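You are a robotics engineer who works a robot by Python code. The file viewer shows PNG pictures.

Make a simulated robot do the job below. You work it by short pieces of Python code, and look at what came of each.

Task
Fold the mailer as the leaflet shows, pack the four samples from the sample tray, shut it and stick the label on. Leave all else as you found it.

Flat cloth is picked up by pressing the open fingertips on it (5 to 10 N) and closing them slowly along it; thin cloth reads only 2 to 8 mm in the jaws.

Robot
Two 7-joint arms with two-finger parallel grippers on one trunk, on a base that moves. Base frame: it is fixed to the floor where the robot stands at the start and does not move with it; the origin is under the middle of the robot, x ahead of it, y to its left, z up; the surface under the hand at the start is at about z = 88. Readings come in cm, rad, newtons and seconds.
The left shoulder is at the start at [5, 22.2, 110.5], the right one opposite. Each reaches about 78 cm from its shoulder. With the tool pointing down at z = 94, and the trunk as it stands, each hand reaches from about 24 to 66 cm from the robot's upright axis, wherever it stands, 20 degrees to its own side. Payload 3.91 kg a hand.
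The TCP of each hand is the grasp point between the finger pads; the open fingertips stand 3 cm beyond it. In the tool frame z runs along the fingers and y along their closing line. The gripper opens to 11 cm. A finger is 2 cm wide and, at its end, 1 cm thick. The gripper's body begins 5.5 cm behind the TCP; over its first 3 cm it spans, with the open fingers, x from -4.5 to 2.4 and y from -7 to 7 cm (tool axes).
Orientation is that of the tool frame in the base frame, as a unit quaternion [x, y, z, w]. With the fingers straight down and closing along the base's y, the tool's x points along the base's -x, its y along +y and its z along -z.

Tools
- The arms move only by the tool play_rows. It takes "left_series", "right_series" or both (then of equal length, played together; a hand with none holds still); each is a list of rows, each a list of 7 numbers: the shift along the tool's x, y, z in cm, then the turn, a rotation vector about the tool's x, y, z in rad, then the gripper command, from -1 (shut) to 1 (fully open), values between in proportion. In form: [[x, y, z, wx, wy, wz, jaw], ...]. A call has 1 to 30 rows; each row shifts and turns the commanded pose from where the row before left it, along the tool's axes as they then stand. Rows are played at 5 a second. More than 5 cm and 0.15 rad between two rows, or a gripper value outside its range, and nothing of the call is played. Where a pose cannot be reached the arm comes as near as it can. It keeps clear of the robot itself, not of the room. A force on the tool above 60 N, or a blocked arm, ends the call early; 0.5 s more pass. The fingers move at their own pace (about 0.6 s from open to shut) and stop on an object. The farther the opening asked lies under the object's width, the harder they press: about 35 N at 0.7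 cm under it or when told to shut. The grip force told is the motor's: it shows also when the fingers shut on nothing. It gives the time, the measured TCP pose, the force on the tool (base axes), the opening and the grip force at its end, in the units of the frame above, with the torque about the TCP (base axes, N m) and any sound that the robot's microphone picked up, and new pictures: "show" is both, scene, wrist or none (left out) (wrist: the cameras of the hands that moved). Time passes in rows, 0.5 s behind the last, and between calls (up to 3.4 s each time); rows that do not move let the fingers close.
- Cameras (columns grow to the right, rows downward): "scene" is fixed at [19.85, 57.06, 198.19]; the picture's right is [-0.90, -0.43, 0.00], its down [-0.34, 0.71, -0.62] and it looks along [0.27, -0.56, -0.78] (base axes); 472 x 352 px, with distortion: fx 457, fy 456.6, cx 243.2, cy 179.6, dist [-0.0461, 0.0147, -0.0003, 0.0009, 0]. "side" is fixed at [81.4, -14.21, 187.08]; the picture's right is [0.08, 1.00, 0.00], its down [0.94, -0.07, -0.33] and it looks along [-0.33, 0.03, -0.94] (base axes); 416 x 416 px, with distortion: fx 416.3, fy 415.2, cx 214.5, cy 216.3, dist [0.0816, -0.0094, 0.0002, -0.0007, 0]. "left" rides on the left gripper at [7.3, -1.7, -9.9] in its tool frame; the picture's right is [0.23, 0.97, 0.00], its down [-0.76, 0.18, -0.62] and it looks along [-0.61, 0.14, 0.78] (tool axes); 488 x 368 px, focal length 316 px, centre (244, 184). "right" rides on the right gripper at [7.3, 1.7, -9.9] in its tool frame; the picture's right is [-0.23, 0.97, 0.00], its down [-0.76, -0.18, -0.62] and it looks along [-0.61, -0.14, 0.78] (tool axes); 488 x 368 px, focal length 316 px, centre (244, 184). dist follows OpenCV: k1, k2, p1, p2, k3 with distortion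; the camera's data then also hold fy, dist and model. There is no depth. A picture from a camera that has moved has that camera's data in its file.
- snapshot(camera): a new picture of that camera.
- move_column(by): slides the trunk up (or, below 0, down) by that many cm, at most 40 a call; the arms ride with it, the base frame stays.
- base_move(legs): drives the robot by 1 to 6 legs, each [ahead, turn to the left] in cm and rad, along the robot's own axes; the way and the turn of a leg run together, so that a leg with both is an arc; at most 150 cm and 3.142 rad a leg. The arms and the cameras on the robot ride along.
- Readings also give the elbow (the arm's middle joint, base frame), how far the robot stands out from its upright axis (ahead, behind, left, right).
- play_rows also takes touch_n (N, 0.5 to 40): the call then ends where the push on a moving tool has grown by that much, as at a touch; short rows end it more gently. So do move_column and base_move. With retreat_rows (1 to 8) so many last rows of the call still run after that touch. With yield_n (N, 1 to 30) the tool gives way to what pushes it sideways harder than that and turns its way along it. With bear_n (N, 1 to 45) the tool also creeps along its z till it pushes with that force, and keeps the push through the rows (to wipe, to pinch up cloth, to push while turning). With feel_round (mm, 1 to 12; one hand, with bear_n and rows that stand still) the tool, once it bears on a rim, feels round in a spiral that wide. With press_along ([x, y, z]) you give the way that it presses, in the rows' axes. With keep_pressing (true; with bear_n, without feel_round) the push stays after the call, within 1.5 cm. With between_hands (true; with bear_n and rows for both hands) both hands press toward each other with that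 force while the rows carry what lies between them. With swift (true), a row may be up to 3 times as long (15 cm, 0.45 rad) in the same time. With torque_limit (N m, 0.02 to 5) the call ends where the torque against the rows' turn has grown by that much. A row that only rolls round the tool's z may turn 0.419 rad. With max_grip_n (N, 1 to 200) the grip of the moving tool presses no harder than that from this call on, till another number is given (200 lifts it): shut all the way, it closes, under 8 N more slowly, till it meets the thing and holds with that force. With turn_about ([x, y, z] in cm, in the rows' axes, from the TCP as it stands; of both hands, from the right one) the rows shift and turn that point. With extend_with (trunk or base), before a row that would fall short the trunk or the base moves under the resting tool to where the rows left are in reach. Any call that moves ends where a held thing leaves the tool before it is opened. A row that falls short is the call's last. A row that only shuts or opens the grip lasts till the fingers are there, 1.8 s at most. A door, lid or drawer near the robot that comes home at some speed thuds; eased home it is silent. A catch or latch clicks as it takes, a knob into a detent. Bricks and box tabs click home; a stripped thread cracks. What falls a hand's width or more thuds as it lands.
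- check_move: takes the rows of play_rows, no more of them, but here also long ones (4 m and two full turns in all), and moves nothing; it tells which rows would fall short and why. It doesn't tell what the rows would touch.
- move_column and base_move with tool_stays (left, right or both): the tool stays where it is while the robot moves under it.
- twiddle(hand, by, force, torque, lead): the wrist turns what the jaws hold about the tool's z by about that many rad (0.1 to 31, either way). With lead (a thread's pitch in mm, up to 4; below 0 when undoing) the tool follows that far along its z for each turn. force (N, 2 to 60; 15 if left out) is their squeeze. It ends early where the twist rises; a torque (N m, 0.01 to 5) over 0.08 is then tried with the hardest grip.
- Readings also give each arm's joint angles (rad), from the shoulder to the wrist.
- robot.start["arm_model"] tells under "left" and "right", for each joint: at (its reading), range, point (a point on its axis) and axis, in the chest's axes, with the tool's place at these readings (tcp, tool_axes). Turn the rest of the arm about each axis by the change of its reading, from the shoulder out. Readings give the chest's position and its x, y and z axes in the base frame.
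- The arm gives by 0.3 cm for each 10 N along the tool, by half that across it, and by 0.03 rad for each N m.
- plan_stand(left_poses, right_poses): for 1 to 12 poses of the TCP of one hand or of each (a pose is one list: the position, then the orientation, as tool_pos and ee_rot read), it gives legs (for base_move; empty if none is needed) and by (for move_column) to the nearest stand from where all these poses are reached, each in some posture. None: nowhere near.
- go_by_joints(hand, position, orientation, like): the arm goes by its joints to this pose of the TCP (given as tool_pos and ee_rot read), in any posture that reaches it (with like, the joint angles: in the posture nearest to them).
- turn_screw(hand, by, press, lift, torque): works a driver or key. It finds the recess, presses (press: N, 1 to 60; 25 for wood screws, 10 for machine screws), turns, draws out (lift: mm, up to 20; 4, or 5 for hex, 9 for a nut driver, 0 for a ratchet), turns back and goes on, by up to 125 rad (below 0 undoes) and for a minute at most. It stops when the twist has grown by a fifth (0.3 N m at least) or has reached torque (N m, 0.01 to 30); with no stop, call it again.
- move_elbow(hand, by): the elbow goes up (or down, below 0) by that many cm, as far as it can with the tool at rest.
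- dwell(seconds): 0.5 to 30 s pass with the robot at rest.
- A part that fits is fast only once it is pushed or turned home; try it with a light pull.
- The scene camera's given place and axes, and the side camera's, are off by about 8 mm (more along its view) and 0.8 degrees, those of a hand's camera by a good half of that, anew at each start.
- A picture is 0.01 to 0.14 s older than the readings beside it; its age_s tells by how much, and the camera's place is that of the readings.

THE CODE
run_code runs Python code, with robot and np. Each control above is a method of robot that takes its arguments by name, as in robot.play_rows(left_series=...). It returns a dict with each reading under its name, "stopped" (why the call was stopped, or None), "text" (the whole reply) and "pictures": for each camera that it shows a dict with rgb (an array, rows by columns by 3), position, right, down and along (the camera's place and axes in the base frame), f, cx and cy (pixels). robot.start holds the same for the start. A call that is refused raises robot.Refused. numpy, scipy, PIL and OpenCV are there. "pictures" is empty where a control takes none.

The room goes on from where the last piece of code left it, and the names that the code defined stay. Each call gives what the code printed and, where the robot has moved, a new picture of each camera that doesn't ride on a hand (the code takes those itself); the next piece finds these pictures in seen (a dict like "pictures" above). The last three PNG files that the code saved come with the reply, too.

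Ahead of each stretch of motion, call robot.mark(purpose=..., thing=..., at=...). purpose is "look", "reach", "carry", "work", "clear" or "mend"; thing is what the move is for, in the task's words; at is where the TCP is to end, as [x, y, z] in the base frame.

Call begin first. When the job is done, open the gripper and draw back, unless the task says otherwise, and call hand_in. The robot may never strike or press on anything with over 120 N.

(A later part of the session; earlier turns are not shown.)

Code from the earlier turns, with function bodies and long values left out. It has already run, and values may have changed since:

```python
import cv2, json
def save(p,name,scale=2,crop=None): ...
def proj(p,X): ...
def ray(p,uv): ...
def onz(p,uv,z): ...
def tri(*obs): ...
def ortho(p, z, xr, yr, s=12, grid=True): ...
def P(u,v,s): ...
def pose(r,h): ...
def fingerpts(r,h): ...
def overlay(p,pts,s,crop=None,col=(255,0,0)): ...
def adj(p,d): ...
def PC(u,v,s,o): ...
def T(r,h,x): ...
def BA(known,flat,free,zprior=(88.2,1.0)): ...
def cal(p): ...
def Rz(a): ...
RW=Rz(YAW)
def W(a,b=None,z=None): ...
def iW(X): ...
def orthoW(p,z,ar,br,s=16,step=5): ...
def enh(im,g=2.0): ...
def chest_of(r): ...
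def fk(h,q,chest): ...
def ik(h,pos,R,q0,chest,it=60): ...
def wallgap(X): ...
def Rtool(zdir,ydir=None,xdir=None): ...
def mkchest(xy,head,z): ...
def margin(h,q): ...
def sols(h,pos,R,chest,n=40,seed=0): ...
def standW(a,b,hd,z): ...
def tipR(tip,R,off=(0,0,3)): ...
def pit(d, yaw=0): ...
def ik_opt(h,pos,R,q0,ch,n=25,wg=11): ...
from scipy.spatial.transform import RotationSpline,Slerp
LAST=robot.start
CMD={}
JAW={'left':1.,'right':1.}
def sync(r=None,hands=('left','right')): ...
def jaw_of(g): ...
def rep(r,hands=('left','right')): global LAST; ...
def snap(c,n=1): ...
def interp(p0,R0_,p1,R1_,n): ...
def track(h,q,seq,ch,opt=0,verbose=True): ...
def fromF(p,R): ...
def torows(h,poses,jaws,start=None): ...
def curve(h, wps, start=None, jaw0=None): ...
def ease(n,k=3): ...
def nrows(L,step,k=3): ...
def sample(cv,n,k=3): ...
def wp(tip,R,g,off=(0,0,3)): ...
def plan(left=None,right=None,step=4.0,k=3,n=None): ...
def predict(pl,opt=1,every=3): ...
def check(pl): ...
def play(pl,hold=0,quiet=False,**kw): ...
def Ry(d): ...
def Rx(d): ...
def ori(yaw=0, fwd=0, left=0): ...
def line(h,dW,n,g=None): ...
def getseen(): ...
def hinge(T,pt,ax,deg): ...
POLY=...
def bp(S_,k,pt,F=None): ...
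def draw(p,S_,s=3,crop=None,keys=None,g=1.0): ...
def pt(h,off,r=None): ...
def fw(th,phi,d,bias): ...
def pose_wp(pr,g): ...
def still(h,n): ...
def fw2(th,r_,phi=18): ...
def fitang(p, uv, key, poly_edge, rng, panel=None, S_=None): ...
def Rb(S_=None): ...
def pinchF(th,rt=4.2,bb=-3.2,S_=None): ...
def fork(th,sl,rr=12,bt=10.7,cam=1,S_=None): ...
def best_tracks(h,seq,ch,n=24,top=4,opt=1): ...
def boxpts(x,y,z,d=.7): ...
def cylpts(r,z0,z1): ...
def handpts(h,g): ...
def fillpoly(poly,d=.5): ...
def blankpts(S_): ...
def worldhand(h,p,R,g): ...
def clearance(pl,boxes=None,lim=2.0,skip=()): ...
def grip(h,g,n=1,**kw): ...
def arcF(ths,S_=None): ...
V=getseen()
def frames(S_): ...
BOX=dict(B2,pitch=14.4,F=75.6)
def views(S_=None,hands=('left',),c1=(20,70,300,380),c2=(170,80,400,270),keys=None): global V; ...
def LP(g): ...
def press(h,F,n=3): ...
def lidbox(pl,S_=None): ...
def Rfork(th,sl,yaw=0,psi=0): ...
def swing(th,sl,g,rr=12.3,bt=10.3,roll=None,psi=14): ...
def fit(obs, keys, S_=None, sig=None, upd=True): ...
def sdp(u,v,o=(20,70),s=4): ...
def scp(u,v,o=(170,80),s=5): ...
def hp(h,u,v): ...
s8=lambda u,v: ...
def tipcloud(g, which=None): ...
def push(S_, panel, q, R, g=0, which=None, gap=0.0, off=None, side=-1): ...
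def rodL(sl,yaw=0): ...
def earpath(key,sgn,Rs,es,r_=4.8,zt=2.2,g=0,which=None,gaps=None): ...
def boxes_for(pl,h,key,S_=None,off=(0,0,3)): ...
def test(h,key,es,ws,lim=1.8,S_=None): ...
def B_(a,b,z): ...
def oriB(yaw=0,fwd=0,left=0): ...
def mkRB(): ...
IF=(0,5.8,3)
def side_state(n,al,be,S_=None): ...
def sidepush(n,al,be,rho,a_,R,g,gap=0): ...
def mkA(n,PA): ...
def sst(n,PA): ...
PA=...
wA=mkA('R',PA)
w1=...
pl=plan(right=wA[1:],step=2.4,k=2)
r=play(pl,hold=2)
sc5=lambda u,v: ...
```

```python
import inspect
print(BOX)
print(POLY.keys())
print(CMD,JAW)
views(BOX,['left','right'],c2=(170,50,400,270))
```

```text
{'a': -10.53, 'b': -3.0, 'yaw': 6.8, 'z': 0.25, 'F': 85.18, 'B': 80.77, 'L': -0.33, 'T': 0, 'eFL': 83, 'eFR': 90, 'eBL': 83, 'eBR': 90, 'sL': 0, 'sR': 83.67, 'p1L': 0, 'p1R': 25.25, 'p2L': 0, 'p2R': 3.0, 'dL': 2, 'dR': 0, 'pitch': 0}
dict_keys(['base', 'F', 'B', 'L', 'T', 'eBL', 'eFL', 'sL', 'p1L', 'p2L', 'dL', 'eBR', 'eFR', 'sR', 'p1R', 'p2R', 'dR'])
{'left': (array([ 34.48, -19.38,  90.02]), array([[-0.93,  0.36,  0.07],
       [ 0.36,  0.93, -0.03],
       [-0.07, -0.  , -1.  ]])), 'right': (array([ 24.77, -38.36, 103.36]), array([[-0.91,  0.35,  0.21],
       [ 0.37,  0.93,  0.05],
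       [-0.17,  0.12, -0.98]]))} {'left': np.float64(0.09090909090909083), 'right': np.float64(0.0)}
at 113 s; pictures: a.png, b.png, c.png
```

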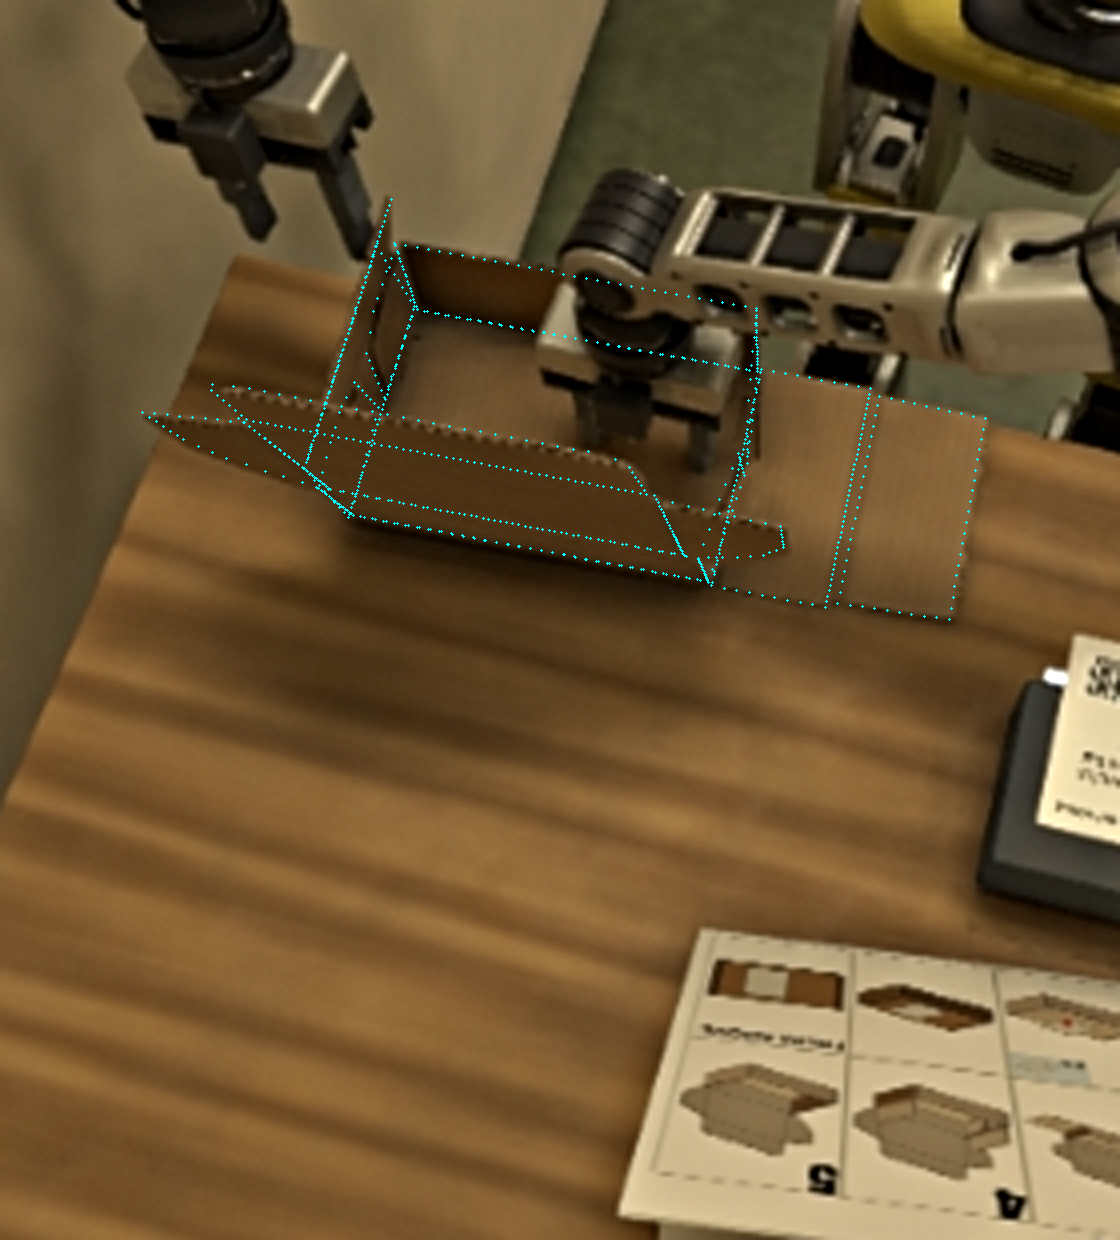

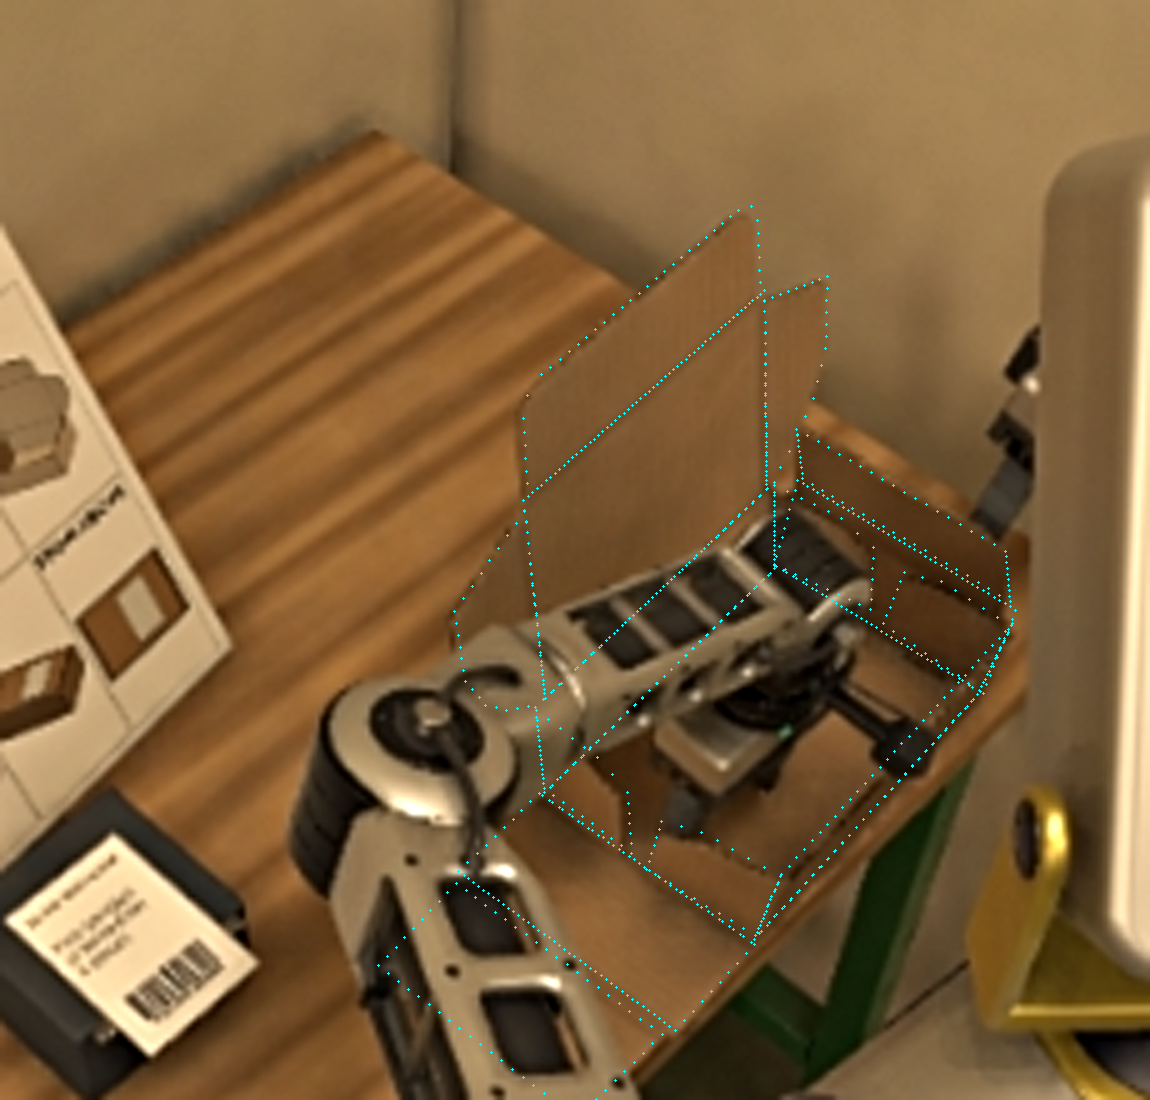

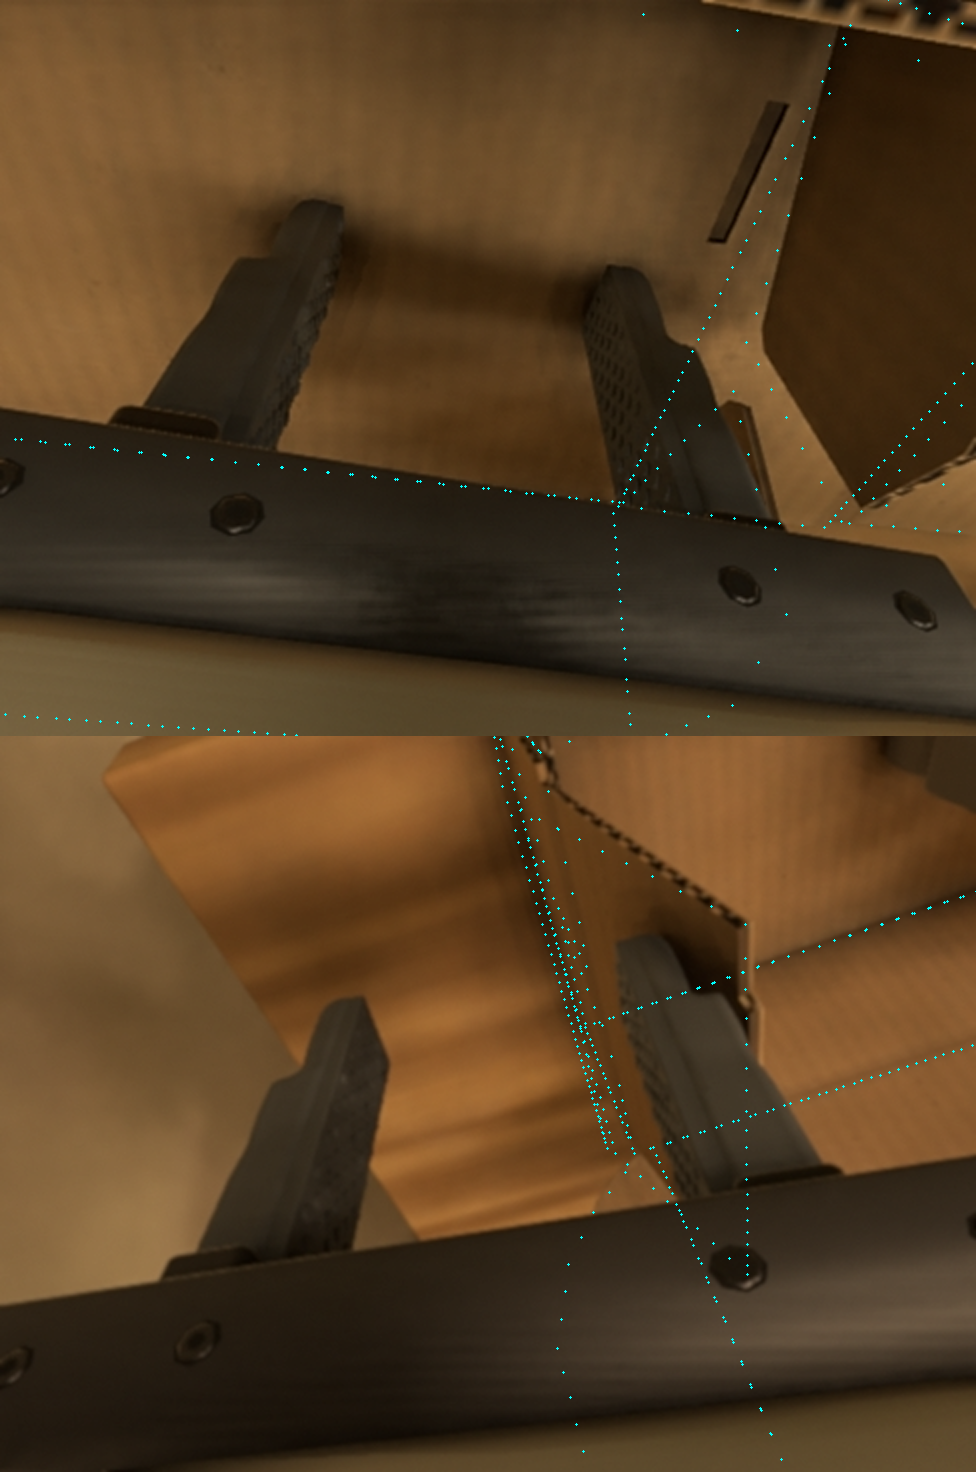

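```python
def inB(X,S_=None):
    T=frames(S_ or BOX)['base'];return (np.array(X)-T[:3,3])@T[:3,:3]+[0,0,.25]
for w in (-1,1): print('fingertip',w,inB(pt('right',(0,w*2.75,3))),inB(pt('right',(0,w*3.6,3))))
print('left',inB(pt('left',(0,0,3))))
BOX['p1R']=12;BOX['p2R']=12
def edges(w,s=-1,S_=None):
    p,R,j=w;g=(j+1)*5.5
    o=[inB(iW(p+R@np.array([0,k*g/2,3])),S_) for k in (-s,s)]
    return ' inner s %.2f z %.2f | outer s %.2f z %.2f | a %.1f g %.2f'%(s*o[0][1]-11.8,o[0][2],s*o[1][1]-11.8,o[1][2],o[0][0],g)
PB=[(88,35,5,-4,9,0,0,5.5,0),(90,50,4.8,-3,7,0,10,5.5,0),(90,70,4.7,-2,5,0,17,5.5,0),(90,90,4.5,-1.5,4,0,20,5.5,0),(90,110,4.5,-1.5,4,0,20,5.5,0)]
ws=mkA('R',PB)
for x,w in zip(PB,ws): print(x,edges(w))
```

```text
fingertip -1 [ -5.32 -17.16  11.89] [ -5.39 -18.    11.79]
fingertip 1 [ -4.88 -11.72  12.56] [ -4.81 -10.88  12.66]
left [-1.1   6.14  0.34]
(88, 35, 5, -4, 9, 0, 0, 5.5, 0)  inner s -1.91 z 12.70 | outer s 3.59 z 12.70 | a -4.0 g 5.50
(90, 50, 4.8, -3, 7, 0, 10, 5.5, 0)  inner s -3.44 z 11.50 | outer s 1.98 z 10.55 | a -3.0 g 5.50
(90, 70, 4.7, -2, 5, 0, 17, 5.5, 0)  inner s -4.45 z 9.87 | outer s 0.81 z 8.27 | a -2.0 g 5.50
(90, 90, 4.5, -1.5, 4, 0, 20, 5.5, 0)  inner s -4.71 z 8.26 | outer s 0.46 z 6.39 | a -1.5 g 5.50
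(90, 110, 4.5, -1.5, 4, 0, 20, 5.5, 0)  inner s -4.66 z 6.69 | outer s 0.51 z 4.82 | a -1.5 g 5.50
at 113 s; pictures: none, as the robot has not moved
```

```python
PB=[(88,35,4.6,-4,9,0,3,5.5,0),(90,50,3.9,-3,7,0,11,5.5,0),(90,70,4.05,-2,5,0,18,5.5,0),(90,90,4.25,-1.5,4,0,20,5.5,0),(90,110,4.5,-1.5,4,0,20,5.5,0)]
ws=mkA('R',PB)
for x,w in zip(PB,ws): print(x,edges(w))
test('right',None,[side_state('R',x[0],x[1]) and {k:v for k,v in side_state('R',x[0],x[1]).items() if k in('sR','p1R','p2R')} for x in PB],ws)
pl=plan(right=ws,step=1.3);check(pl)
```

```text
(88, 35, 4.6, -4, 9, 0, 3, 5.5, 0)  inner s -1.71 z 12.34 | outer s 3.78 z 12.05 | a -4.0 g 5.50
(90, 50, 3.9, -3, 7, 0, 11, 5.5, 0)  inner s -2.75 z 10.91 | outer s 2.64 z 9.87 | a -3.0 g 5.50
(90, 70, 4.05, -2, 5, 0, 18, 5.5, 0)  inner s -3.84 z 9.64 | outer s 1.39 z 7.95 | a -2.0 g 5.50
(90, 90, 4.25, -1.5, 4, 0, 20, 5.5, 0)  inner s -4.46 z 8.26 | outer s 0.71 z 6.39 | a -1.5 g 5.50
(90, 110, 4.5, -1.5, 4, 0, 20, 5.5, 0)  inner s -4.66 z 6.69 | outer s 0.51 z 4.82 | a -1.5 g 5.50
{'sR': 88, 'p1R': 17.5, 'p2R': 17.5} [-12.96 -16.21  12.2 ] clearance<1.8: {'right/fingers/p2R': (0.2, 0)}
{'sR': 90, 'p1R': 25.0, 'p2R': 25.0} [-12.05 -15.01  10.39] clearance<1.8: {'right/fingers/p2R': (0.2, 0)}
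{'sR': 90, 'p1R': 35.0, 'p2R': 35.0} [-11.18 -13.73   8.8 ] clearance<1.8: {'right/fingers/eFR': (1.7, 0), 'right/fingers/sR': (1.4, 0), 'right/fingers/p1R': (1.4, 0), 'right/fingers/p2R': (0.3, 0)}
{'sR': 90, 'p1R': 45.0, 'p2R': 45.0} [-10.77 -13.02   7.33] clearance<1.8: {'right/fingers/eFR': (1.0, 0), 'right/fingers/sR': (0.7, 0), 'right/fingers/p1R': (1.1, 0), 'right/fingers/p2R': (0.2, 0)}
{'sR': 90, 'p1R': 55.0, 'p2R': 55.0} [-10.8  -12.83   5.76] clearance<1.8: {'right/fingers/eBR': (1.6, 0), 'right/fingers/eFR': (0.8, 0), 'right/fingers/sR': (0.5, 0), 'right/fingers/p1R': (1.4, 0), 'right/fingers/p2R': (0.3, 0)}
 pred right 14 rows [ 1.14  1.33 -1.34  1.82  1.75 -1.26  0.23] e 0.000 margin 0.41 wallgap 8 elbow [-38. -31.  31.] wrist [-11. -20.  26.]
every row is in reach
at 113 s; pictures: scene, side
```

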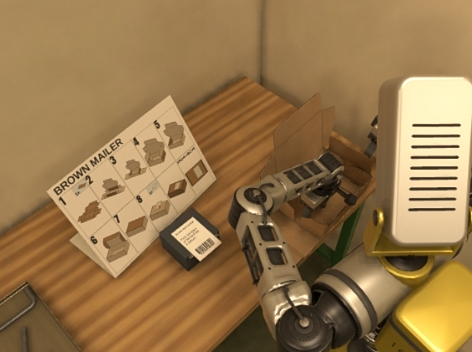

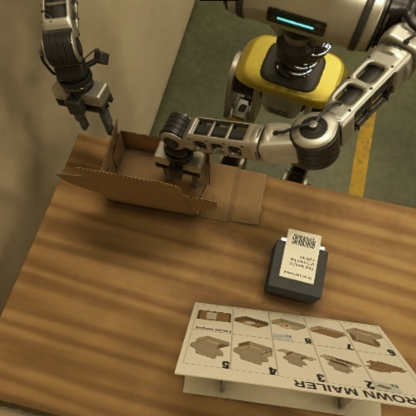

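```python
robot.mark(purpose='work',thing='right inner side wall of the mailer',at=ws[-1][0].tolist())
r=play(pl);rep(r,['left'])
BOX.update(sR=90,p1R=55,p2R=55)
views(BOX,['right'],c2=(170,50,400,270))
```

```text
t 116.4 stopped: None []
  right tip [-10.78 -12.82   5.81] z [ 0.02  0.35 -0.94] y [-0.14  0.93  0.35] F [-0.65 -2.33  3.6 ] T [0.15 0.06 0.01] gap 5.53 grip 0.1
     q [ 0.86  1.29 -1.    1.81  1.7  -1.34  0.23] elbow [-38.  -30.6  28.6] wallgap 8.6
  stand [-48.31  20.96] -3.3 chest z 122.4
  TEXT ["right joints allow a turn about the tool's z of: [2.793, -3.142]"]
  err right [ 0.04 -0.01  0.05] [0.38 0.29 0.34]
t 116.4 stopped: None []
  left tip [-12.37   2.97   0.34] z [ 0.07 -0.   -1.  ] y [-0.03  1.   -0.  ] F [ 3.92 -2.37 23.9 ] T [0.28 0.05 0.1 ] gap 5.99 grip 0.0
     q [ 1.47 -0.3  -1.89  1.23 -1.64  1.27 -1.49] elbow [-14.9  30.4  31.2] wallgap 68.1
  stand [-48.31  20.96] -3.3 chest z 122.4
at 116 s; pictures: scene, side, a.png, b.png, c.png
```

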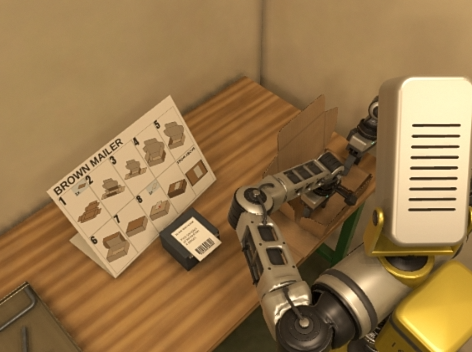

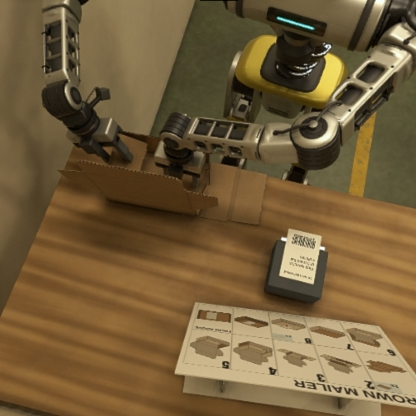

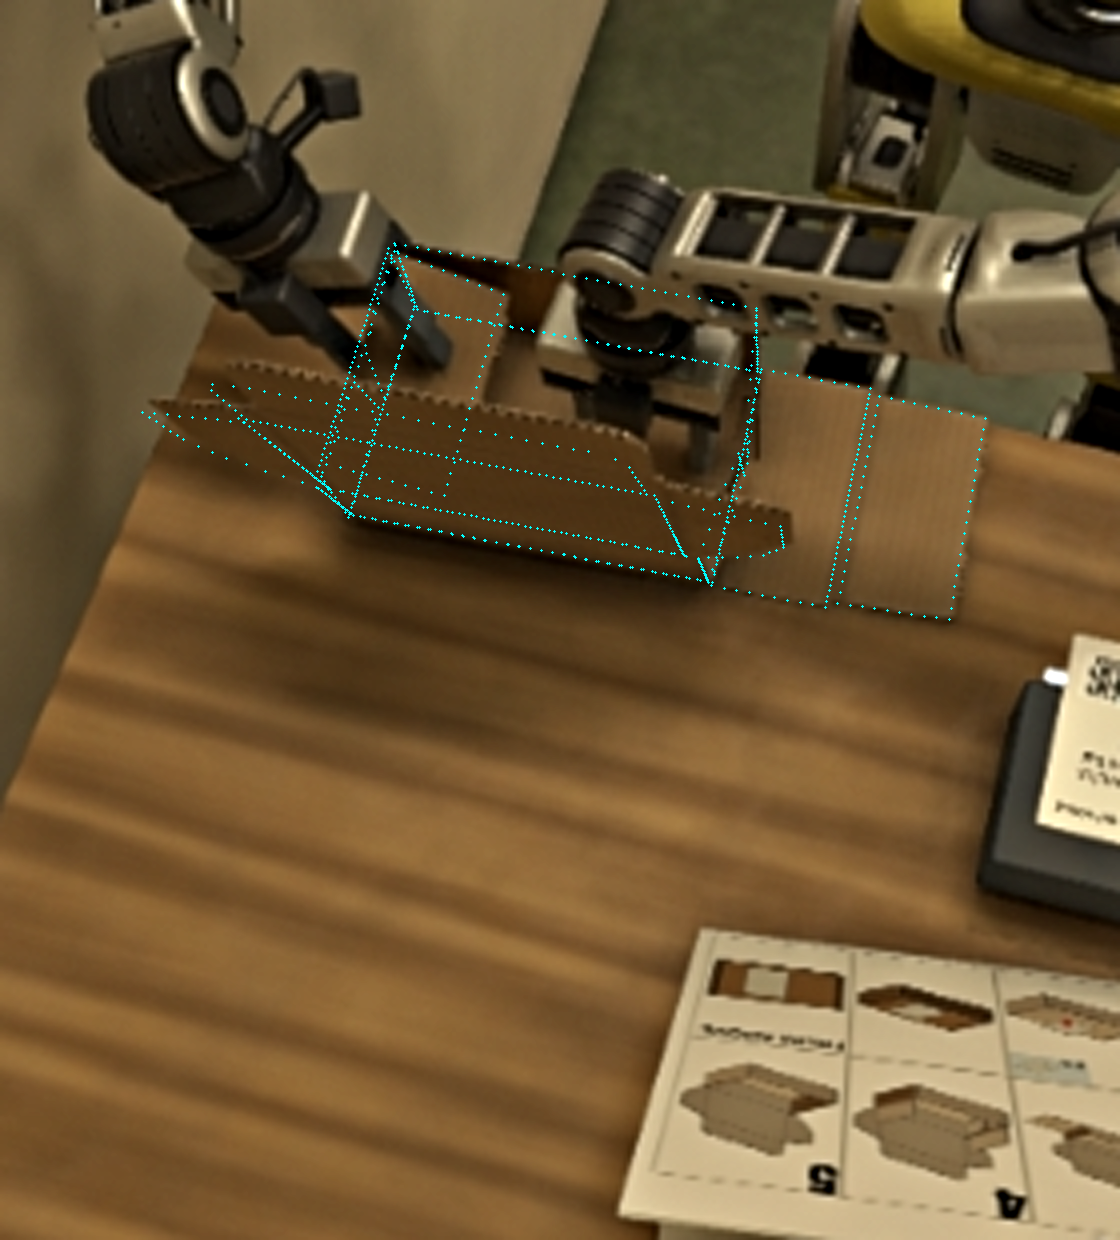

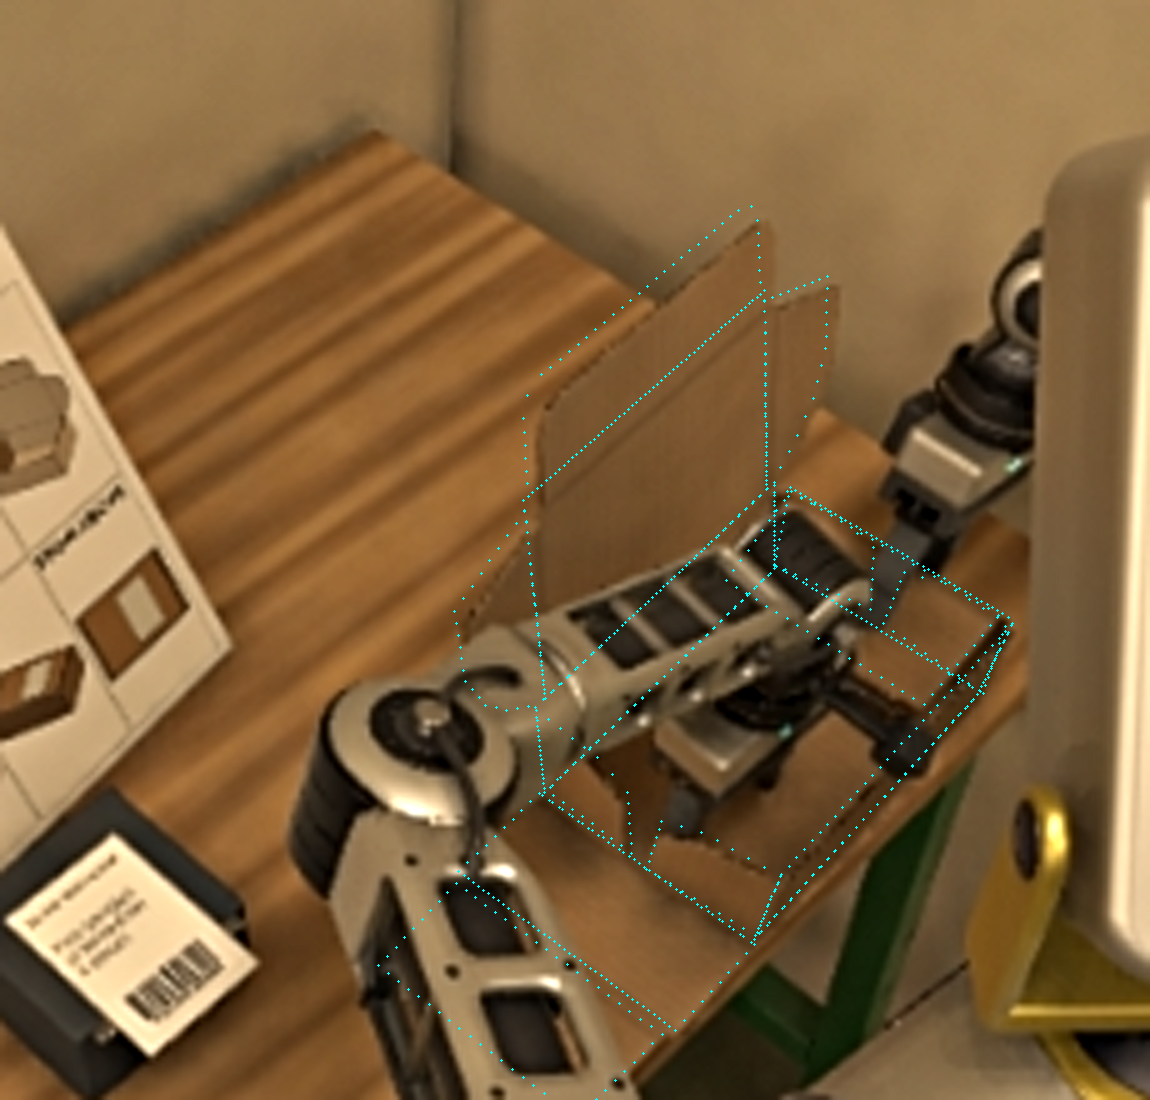

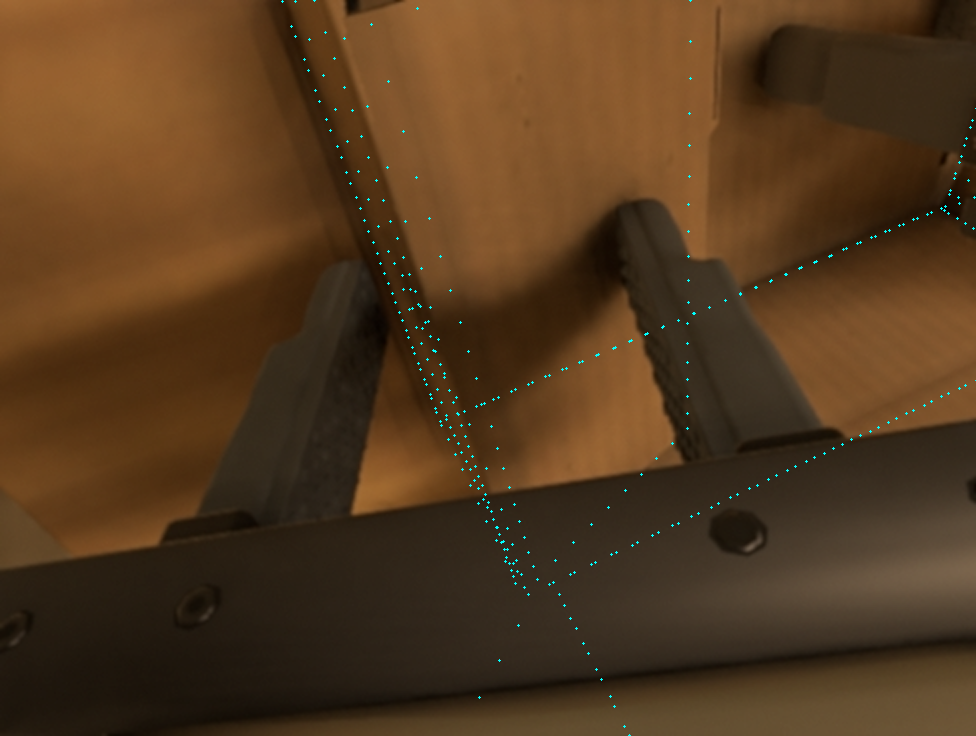

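```python
def rollwp(n,be,rho,a_,f,lam,so=.45,yw=0):
    s=1 if n=='L' else -1;g=4.
    for _ in range(6):
        w=sidepush(n,90,be,rho,a_,oriB(-s*yw,f,-s*lam),g,0)
        o=inB(iW(w[0]+w[1]@np.array([0,s*g/2,3])));g+=(so-(s*o[1]-11.8))/np.cos(np.radians(lam))
    return w
PC_=[(125,4.6,17),(140,4.7,12),(155,4.8,6),(168,4.8,2)]
ws=[rollwp('R',be,rho,-1.5,4,lam) for be,rho,lam in PC_]
R_=oriB(0,4,0)
ws.append(wp(B_(-1.5,-11.8+.32,2.6),R_,1.3))
for w in ws: print(edges(w))
test('right',None,[{k:v for k,v in side_state('R',90,x).items() if k in('sR','p1R','p2R')} for x in (125,140,155,168,178)],ws)
# rows spaced evenly in jaw opening
cv=curve('right',ws);pp,RR,jj,L=cv
gs=np.arange(5.1,1.29,-.38);gg=(jj+1)*5.5
u=np.interp(-gs,-np.minimum.accumulate(gg+1e-6*np.arange(400)[::-1]),np.arange(400))
ps=[(np.array([np.interp(x,np.arange(400),pp[:,i]) for i in range(3)]),Slerp(np.arange(400),RR)(x).as_matrix()) for x in u]
js=[jaw_of(g) for g in gs]
# the jaws lead the arm by about a row: delay them by one row
ps=ps+[ps[-1]]*2;js=[JAW['right']]+js+[-1.]
pl={'right':(ps,js)}
for (p,R),j in zip(ps,js): print(edges((p,R,j)))
check(pl)
```

```text
inner s -4.36 z 5.51 | outer s 0.45 z 4.04 | a -1.5 g 5.03
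 inner s -3.74 z 4.42 | outer s 0.45 z 3.53 | a -1.5 g 4.28
 inner s -2.83 z 3.52 | outer s 0.45 z 3.17 | a -1.5 g 3.30
 inner s -1.84 z 3.01 | outer s 0.45 z 2.93 | a -1.5 g 2.30
 inner s -0.97 z 2.60 | outer s 0.33 z 2.60 | a -1.5 g 1.30
{'sR': 90, 'p1R': 62.5, 'p2R': 62.5} [-10.8  -12.95   4.78] clearance<1.8: {'right/fingers/eBR': (1.5, 0), 'right/fingers/eFR': (0.7, 0), 'right/fingers/sR': (0.5, 0), 'right/fingers/p1R': (1.4, 0), 'right/fingers/p2R': (0.2, 0)}
{'sR': 90, 'p1R': 70.0, 'p2R': 70.0} [-10.78 -13.26   3.98] clearance<1.8: {'right/fingers/eBR': (1.5, 0), 'right/fingers/eFR': (0.7, 0), 'right/fingers/sR': (0.5, 0), 'right/fingers/p1R': (1.3, 0), 'right/fingers/p2R': (0.2, 0)}
{'sR': 90, 'p1R': 77.5, 'p2R': 77.5} [-10.75 -13.71   3.34] clearance<1.8: {'right/fingers/eBR': (1.4, 0), 'right/fingers/eFR': (0.7, 0), 'right/fingers/sR': (0.5, 0), 'right/fingers/p1R': (0.9, 0), 'right/fingers/p2R': (0.3, 0)}
{'sR': 90, 'p1R': 84.0, 'p2R': 84.0} [-10.7  -14.2    2.97] clearance<1.8: {'right/fingers/eBR': (1.4, 0), 'right/fingers/eFR': (0.7, 0), 'right/fingers/sR': (0.5, 0), 'right/fingers/p1R': (0.6, 0), 'right/fingers/p2R': (0.3, 0)}
{'sR': 90, 'p1R': 89.0, 'p2R': 89.0} [-10.66 -14.58   2.6 ] clearance<1.8: {'right/fingers/eBR': (1.3, 0), 'right/fingers/eFR': (0.6, 0), 'right/fingers/sR': (0.3, 0), 'right/fingers/p1R': (0.3, 0), 'right/fingers/p2R': (0.2, 0)}
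 inner s -4.60 z 5.71 | outer s 0.65 z 4.07 | a -1.5 g 5.50
 inner s -4.30 z 5.05 | outer s 0.63 z 3.73 | a -1.5 g 5.10
 inner s -3.98 z 4.53 | outer s 0.63 z 3.52 | a -1.5 g 4.72
 inner s -3.65 z 4.12 | outer s 0.63 z 3.37 | a -1.5 g 4.34
 inner s -3.30 z 3.77 | outer s 0.63 z 3.24 | a -1.5 g 3.96
 inner s -2.94 z 3.48 | outer s 0.63 z 3.13 | a -1.5 g 3.58
 inner s -2.58 z 3.29 | outer s 0.61 z 3.07 | a -1.5 g 3.20
 inner s -2.19 z 3.10 | outer s 0.63 z 2.98 | a -1.5 g 2.82
 inner s -1.84 z 2.94 | outer s 0.60 z 2.87 | a -1.5 g 2.44
 inner s -1.51 z 2.78 | outer s 0.55 z 2.75 | a -1.5 g 2.06
 inner s -1.16 z 2.60 | outer s 0.52 z 2.60 | a -1.5 g 1.68
 inner s -0.97 z 2.60 | outer s 0.33 z 2.60 | a -1.5 g 1.30
 inner s -0.32 z 2.60 | outer s -0.32 z 2.60 | a -1.5 g 0.00
 pred right 13 rows [ 1.21  1.26 -1.49  1.94  1.34 -1.31  0.53] e 0.000 margin 0.57 wallgap 9 elbow [-36. -30.  31.] wrist [-12. -15.  25.]
every row is in reach
at 116 s; pictures: scene, side
```

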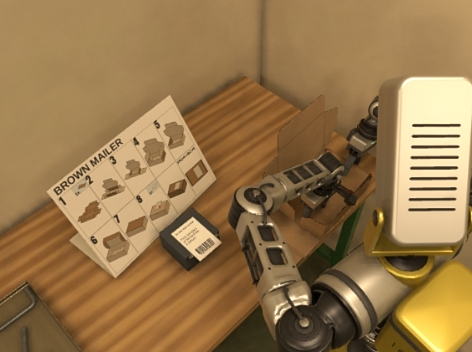

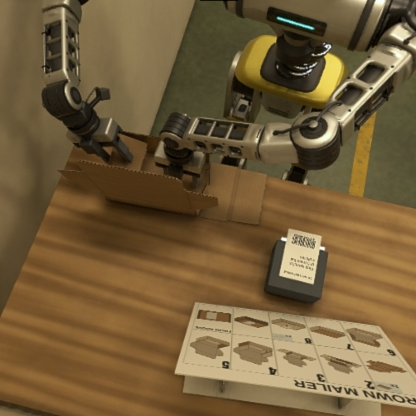

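```python
robot.mark(purpose='work',thing='right inner side wall of the mailer',at=ws[-1][0].tolist())
r=play(pl,hold=1);rep(r,['left'])
BOX.update(sR=90,p1R=90,p2R=90,B=88,F=89)
views(BOX,['right','left'],c2=(170,50,400,270))
```

```text
t 119.3 stopped: None []
  right tip [-10.75 -13.87   3.01] z [ 0.06  0.04 -1.  ] y [-0.13  0.99  0.03] F [-3.39  7.58 14.  ] T [ 0.71  0.27 -0.09] gap 1.68 grip 32.5
     q [ 0.9   1.23 -1.11  1.94  1.31 -1.4   0.48] elbow [-36.8 -29.9  28.2] wallgap 9.2
  stand [-48.31  20.96] -3.3 chest z 122.55
  TEXT ["right joints allow a turn about the tool's z of: [2.443, -3.491]"]
  err right [-0.07  0.61  0.41] [1.75 0.41 0.48]
t 119.3 stopped: None []
  left tip [-12.38   2.97   0.34] z [ 0.08 -0.   -1.  ] y [-0.03  1.   -0.01] F [ 5.32 -4.93 24.8 ] T [0.34 0.02 0.07] gap 5.98 grip 0.1
     q [ 1.47 -0.31 -1.9   1.22 -1.64  1.26 -1.49] elbow [-14.7  30.2  30.9] wallgap 67.9
  stand [-48.31  20.96] -3.3 chest z 122.55
at 119 s; pictures: scene, side, a.png, b.png, c.png
```

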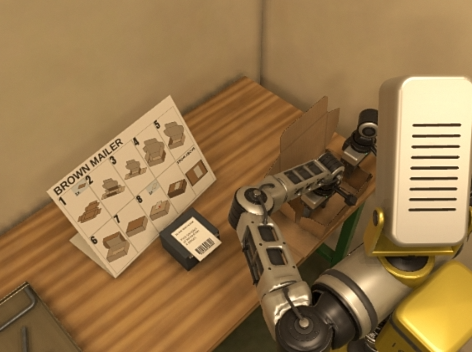

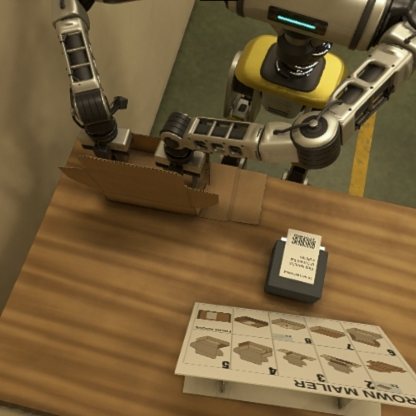

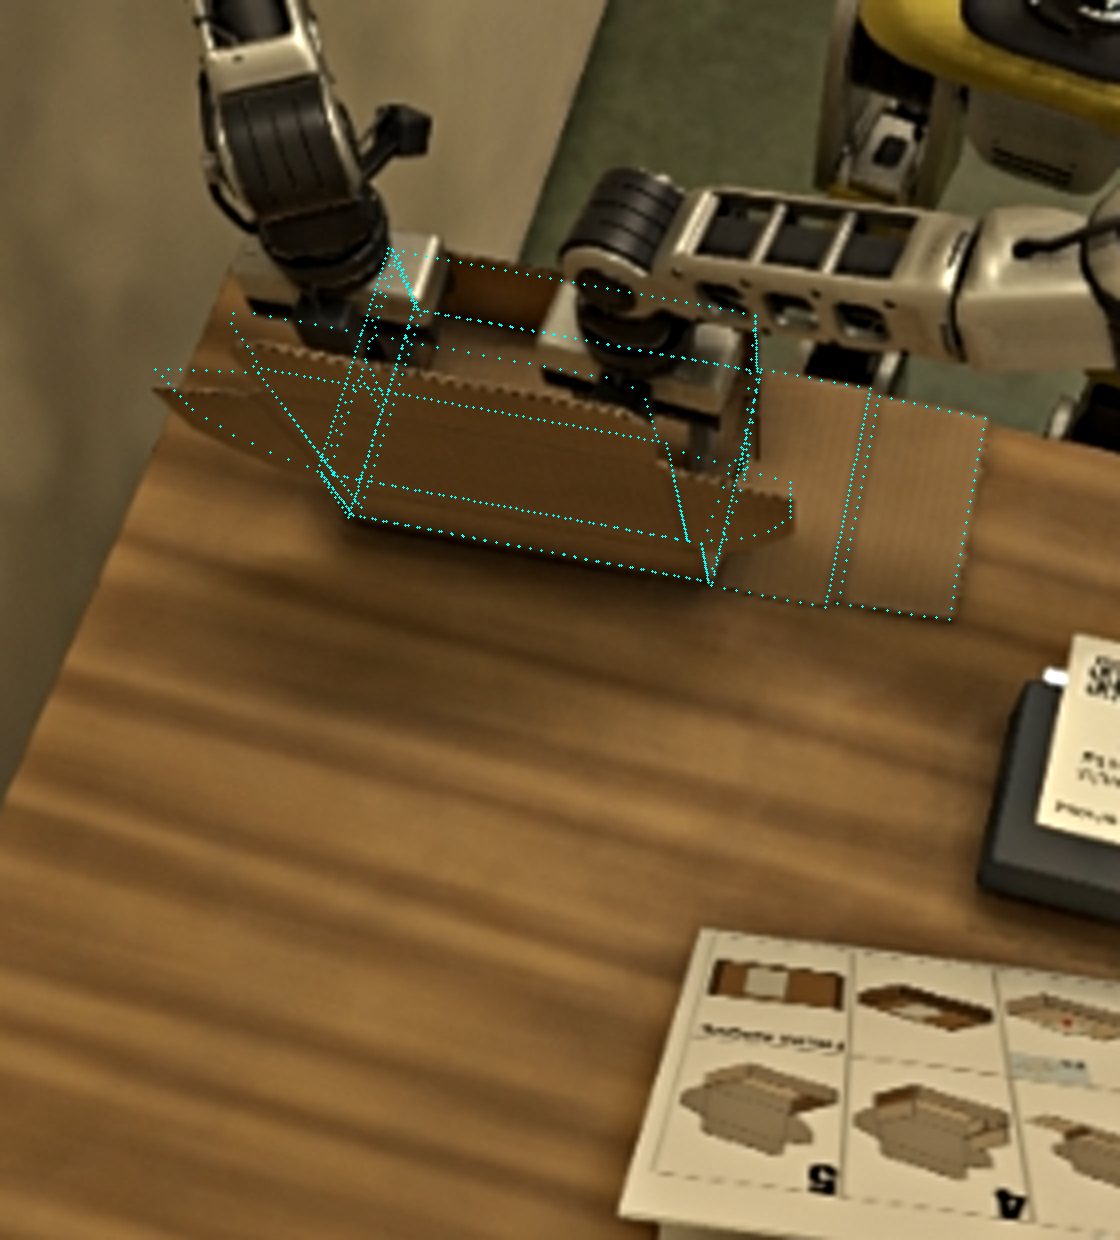

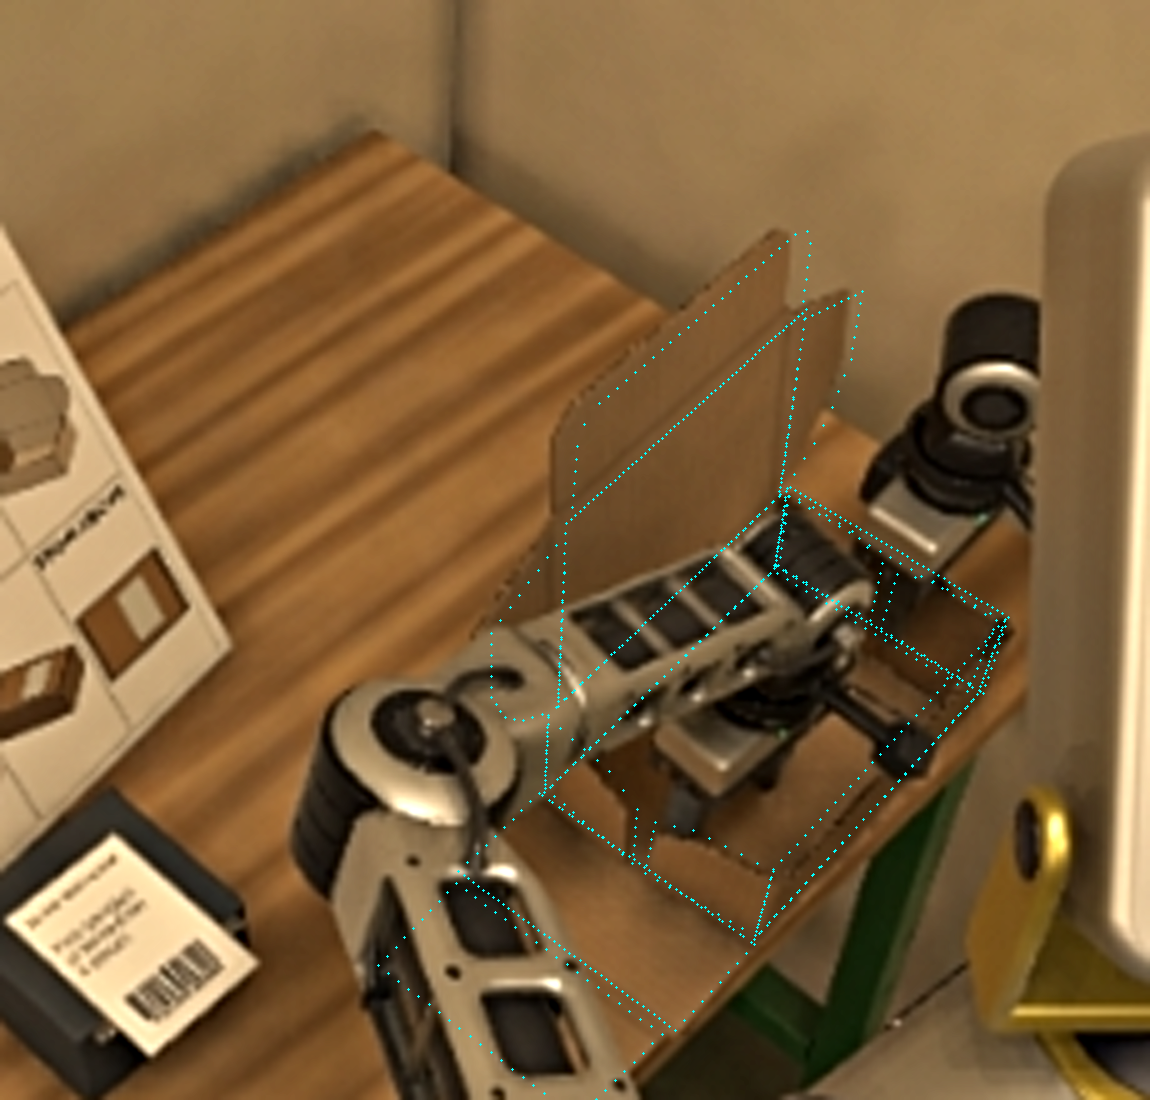

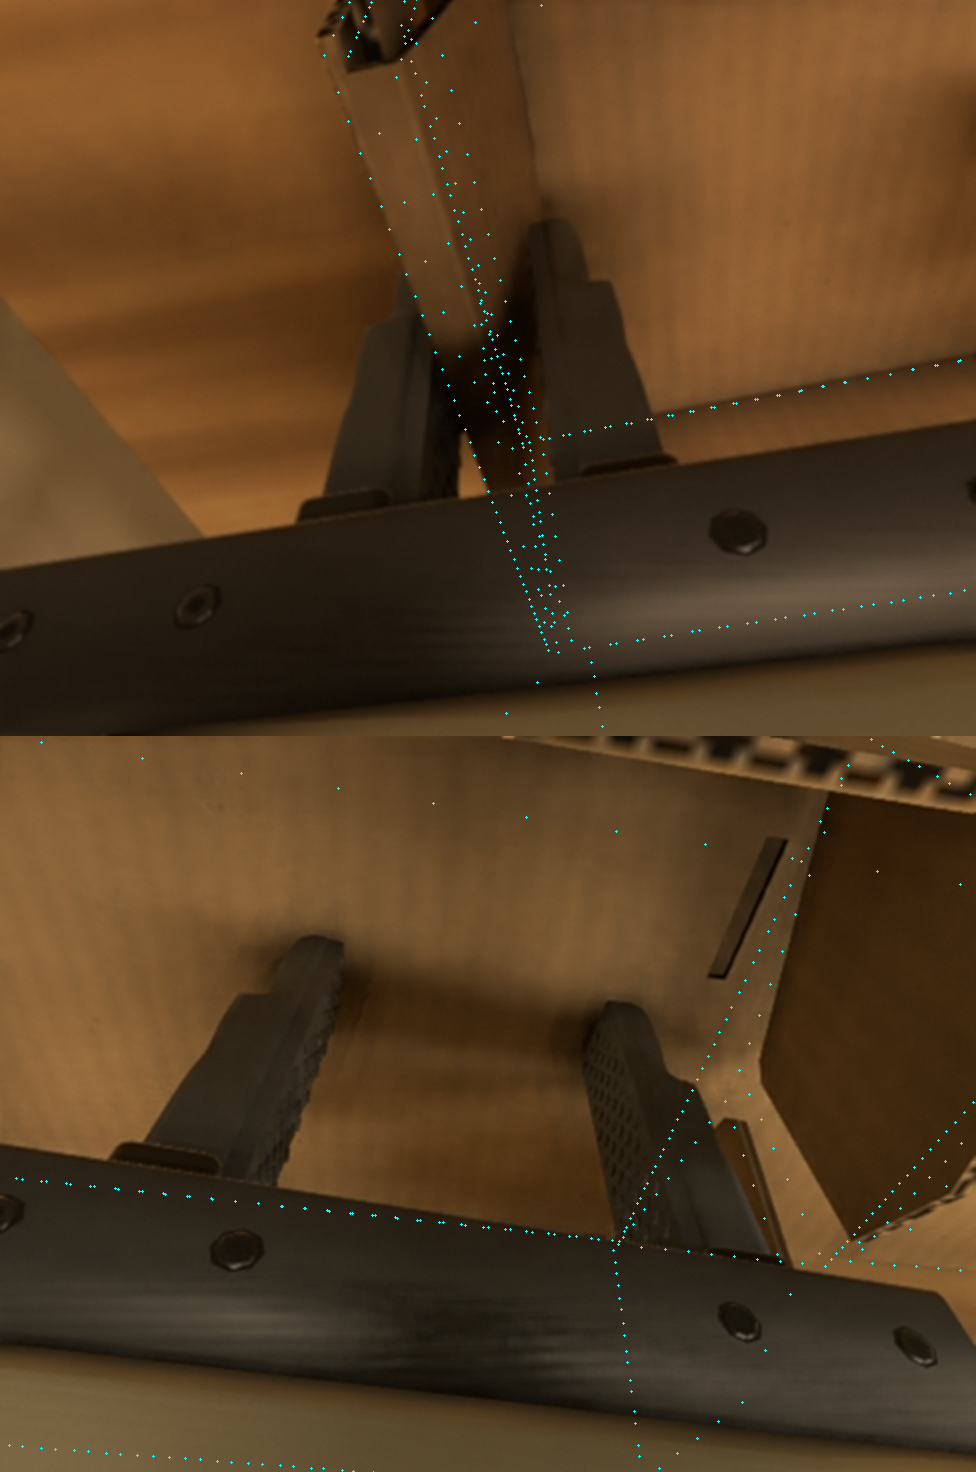

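```python
p=cal(snap('right',4));im=p['rgb'][0:260,130:330]
save(enh(cv2.resize(im,None,fx=5,fy=5,interpolation=cv2.INTER_CUBIC),1.8),'a.png',1)
p2=cal(snap('scene',6));im=p2['rgb'][135:215,315:385]
save(enh(cv2.resize(im,None,fx=14,fy=14,interpolation=cv2.INTER_CUBIC),1.8),'b.png',1)
p3=cal(snap('side',6));im=p3['rgb'][115:195,80:160]
save(enh(cv2.resize(im,None,fx=13,fy=13,interpolation=cv2.INTER_CUBIC),1.8),'c.png',1)
print(LAST['text'])
```

```text
time_s: 119.3
left_tool_pos: [34.65, -19.47, 91.33]
left_ee_rot: [0.184, 0.982, -0.01, 0.038]
left_contact_force: [3.0, -6.6, 24.8]
left_mean force: [3.07, -6.33, 24.55]
left_still pressing with: 24
left_ft_torque: [0.32, -0.11, 0.07]
left_finger_gap: 5.98
left_gripper_force: 0.1
left_joint angles: [1.466, -0.307, -1.897, 1.218, -1.644, 1.264, -1.489]
left_elbow: [43.26, 6.42, 118.92]
right_tool_pos: [29.63, -35.77, 94.0]
right_ee_rot: [0.135, 0.99, 0.011, 0.035]
right_contact_force: [-0.2, 8.3, 14.0]
right_mean force: [0.35, 8.92, 13.57]
right_ft_torque: [0.76, -0.03, -0.09]
right_finger_gap: 1.68
right_gripper_force: 32.5
right_joint angles: [0.902, 1.232, -1.112, 1.936, 1.311, -1.403, 0.48]
right_elbow: [-0.38, -40.4, 116.17]
right joints allow a turn about the tool's z of: [2.443, -3.491]
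trunk travel left (down, up): [-46.5, 1.8]
robot x, y, heading: [8.68, 10.92, -0.454]
stands out: [43.7, 29.3, 29.3, 56.3]
chest position: [8.47, 10.87, 122.55]
chest axes: [[0.8967, -0.4426, 0.0021], [0.4426, 0.8967, -0.0016], [-0.0012, 0.0024, 1.0]]
at 119 s; pictures: a.png, b.png, c.png
```

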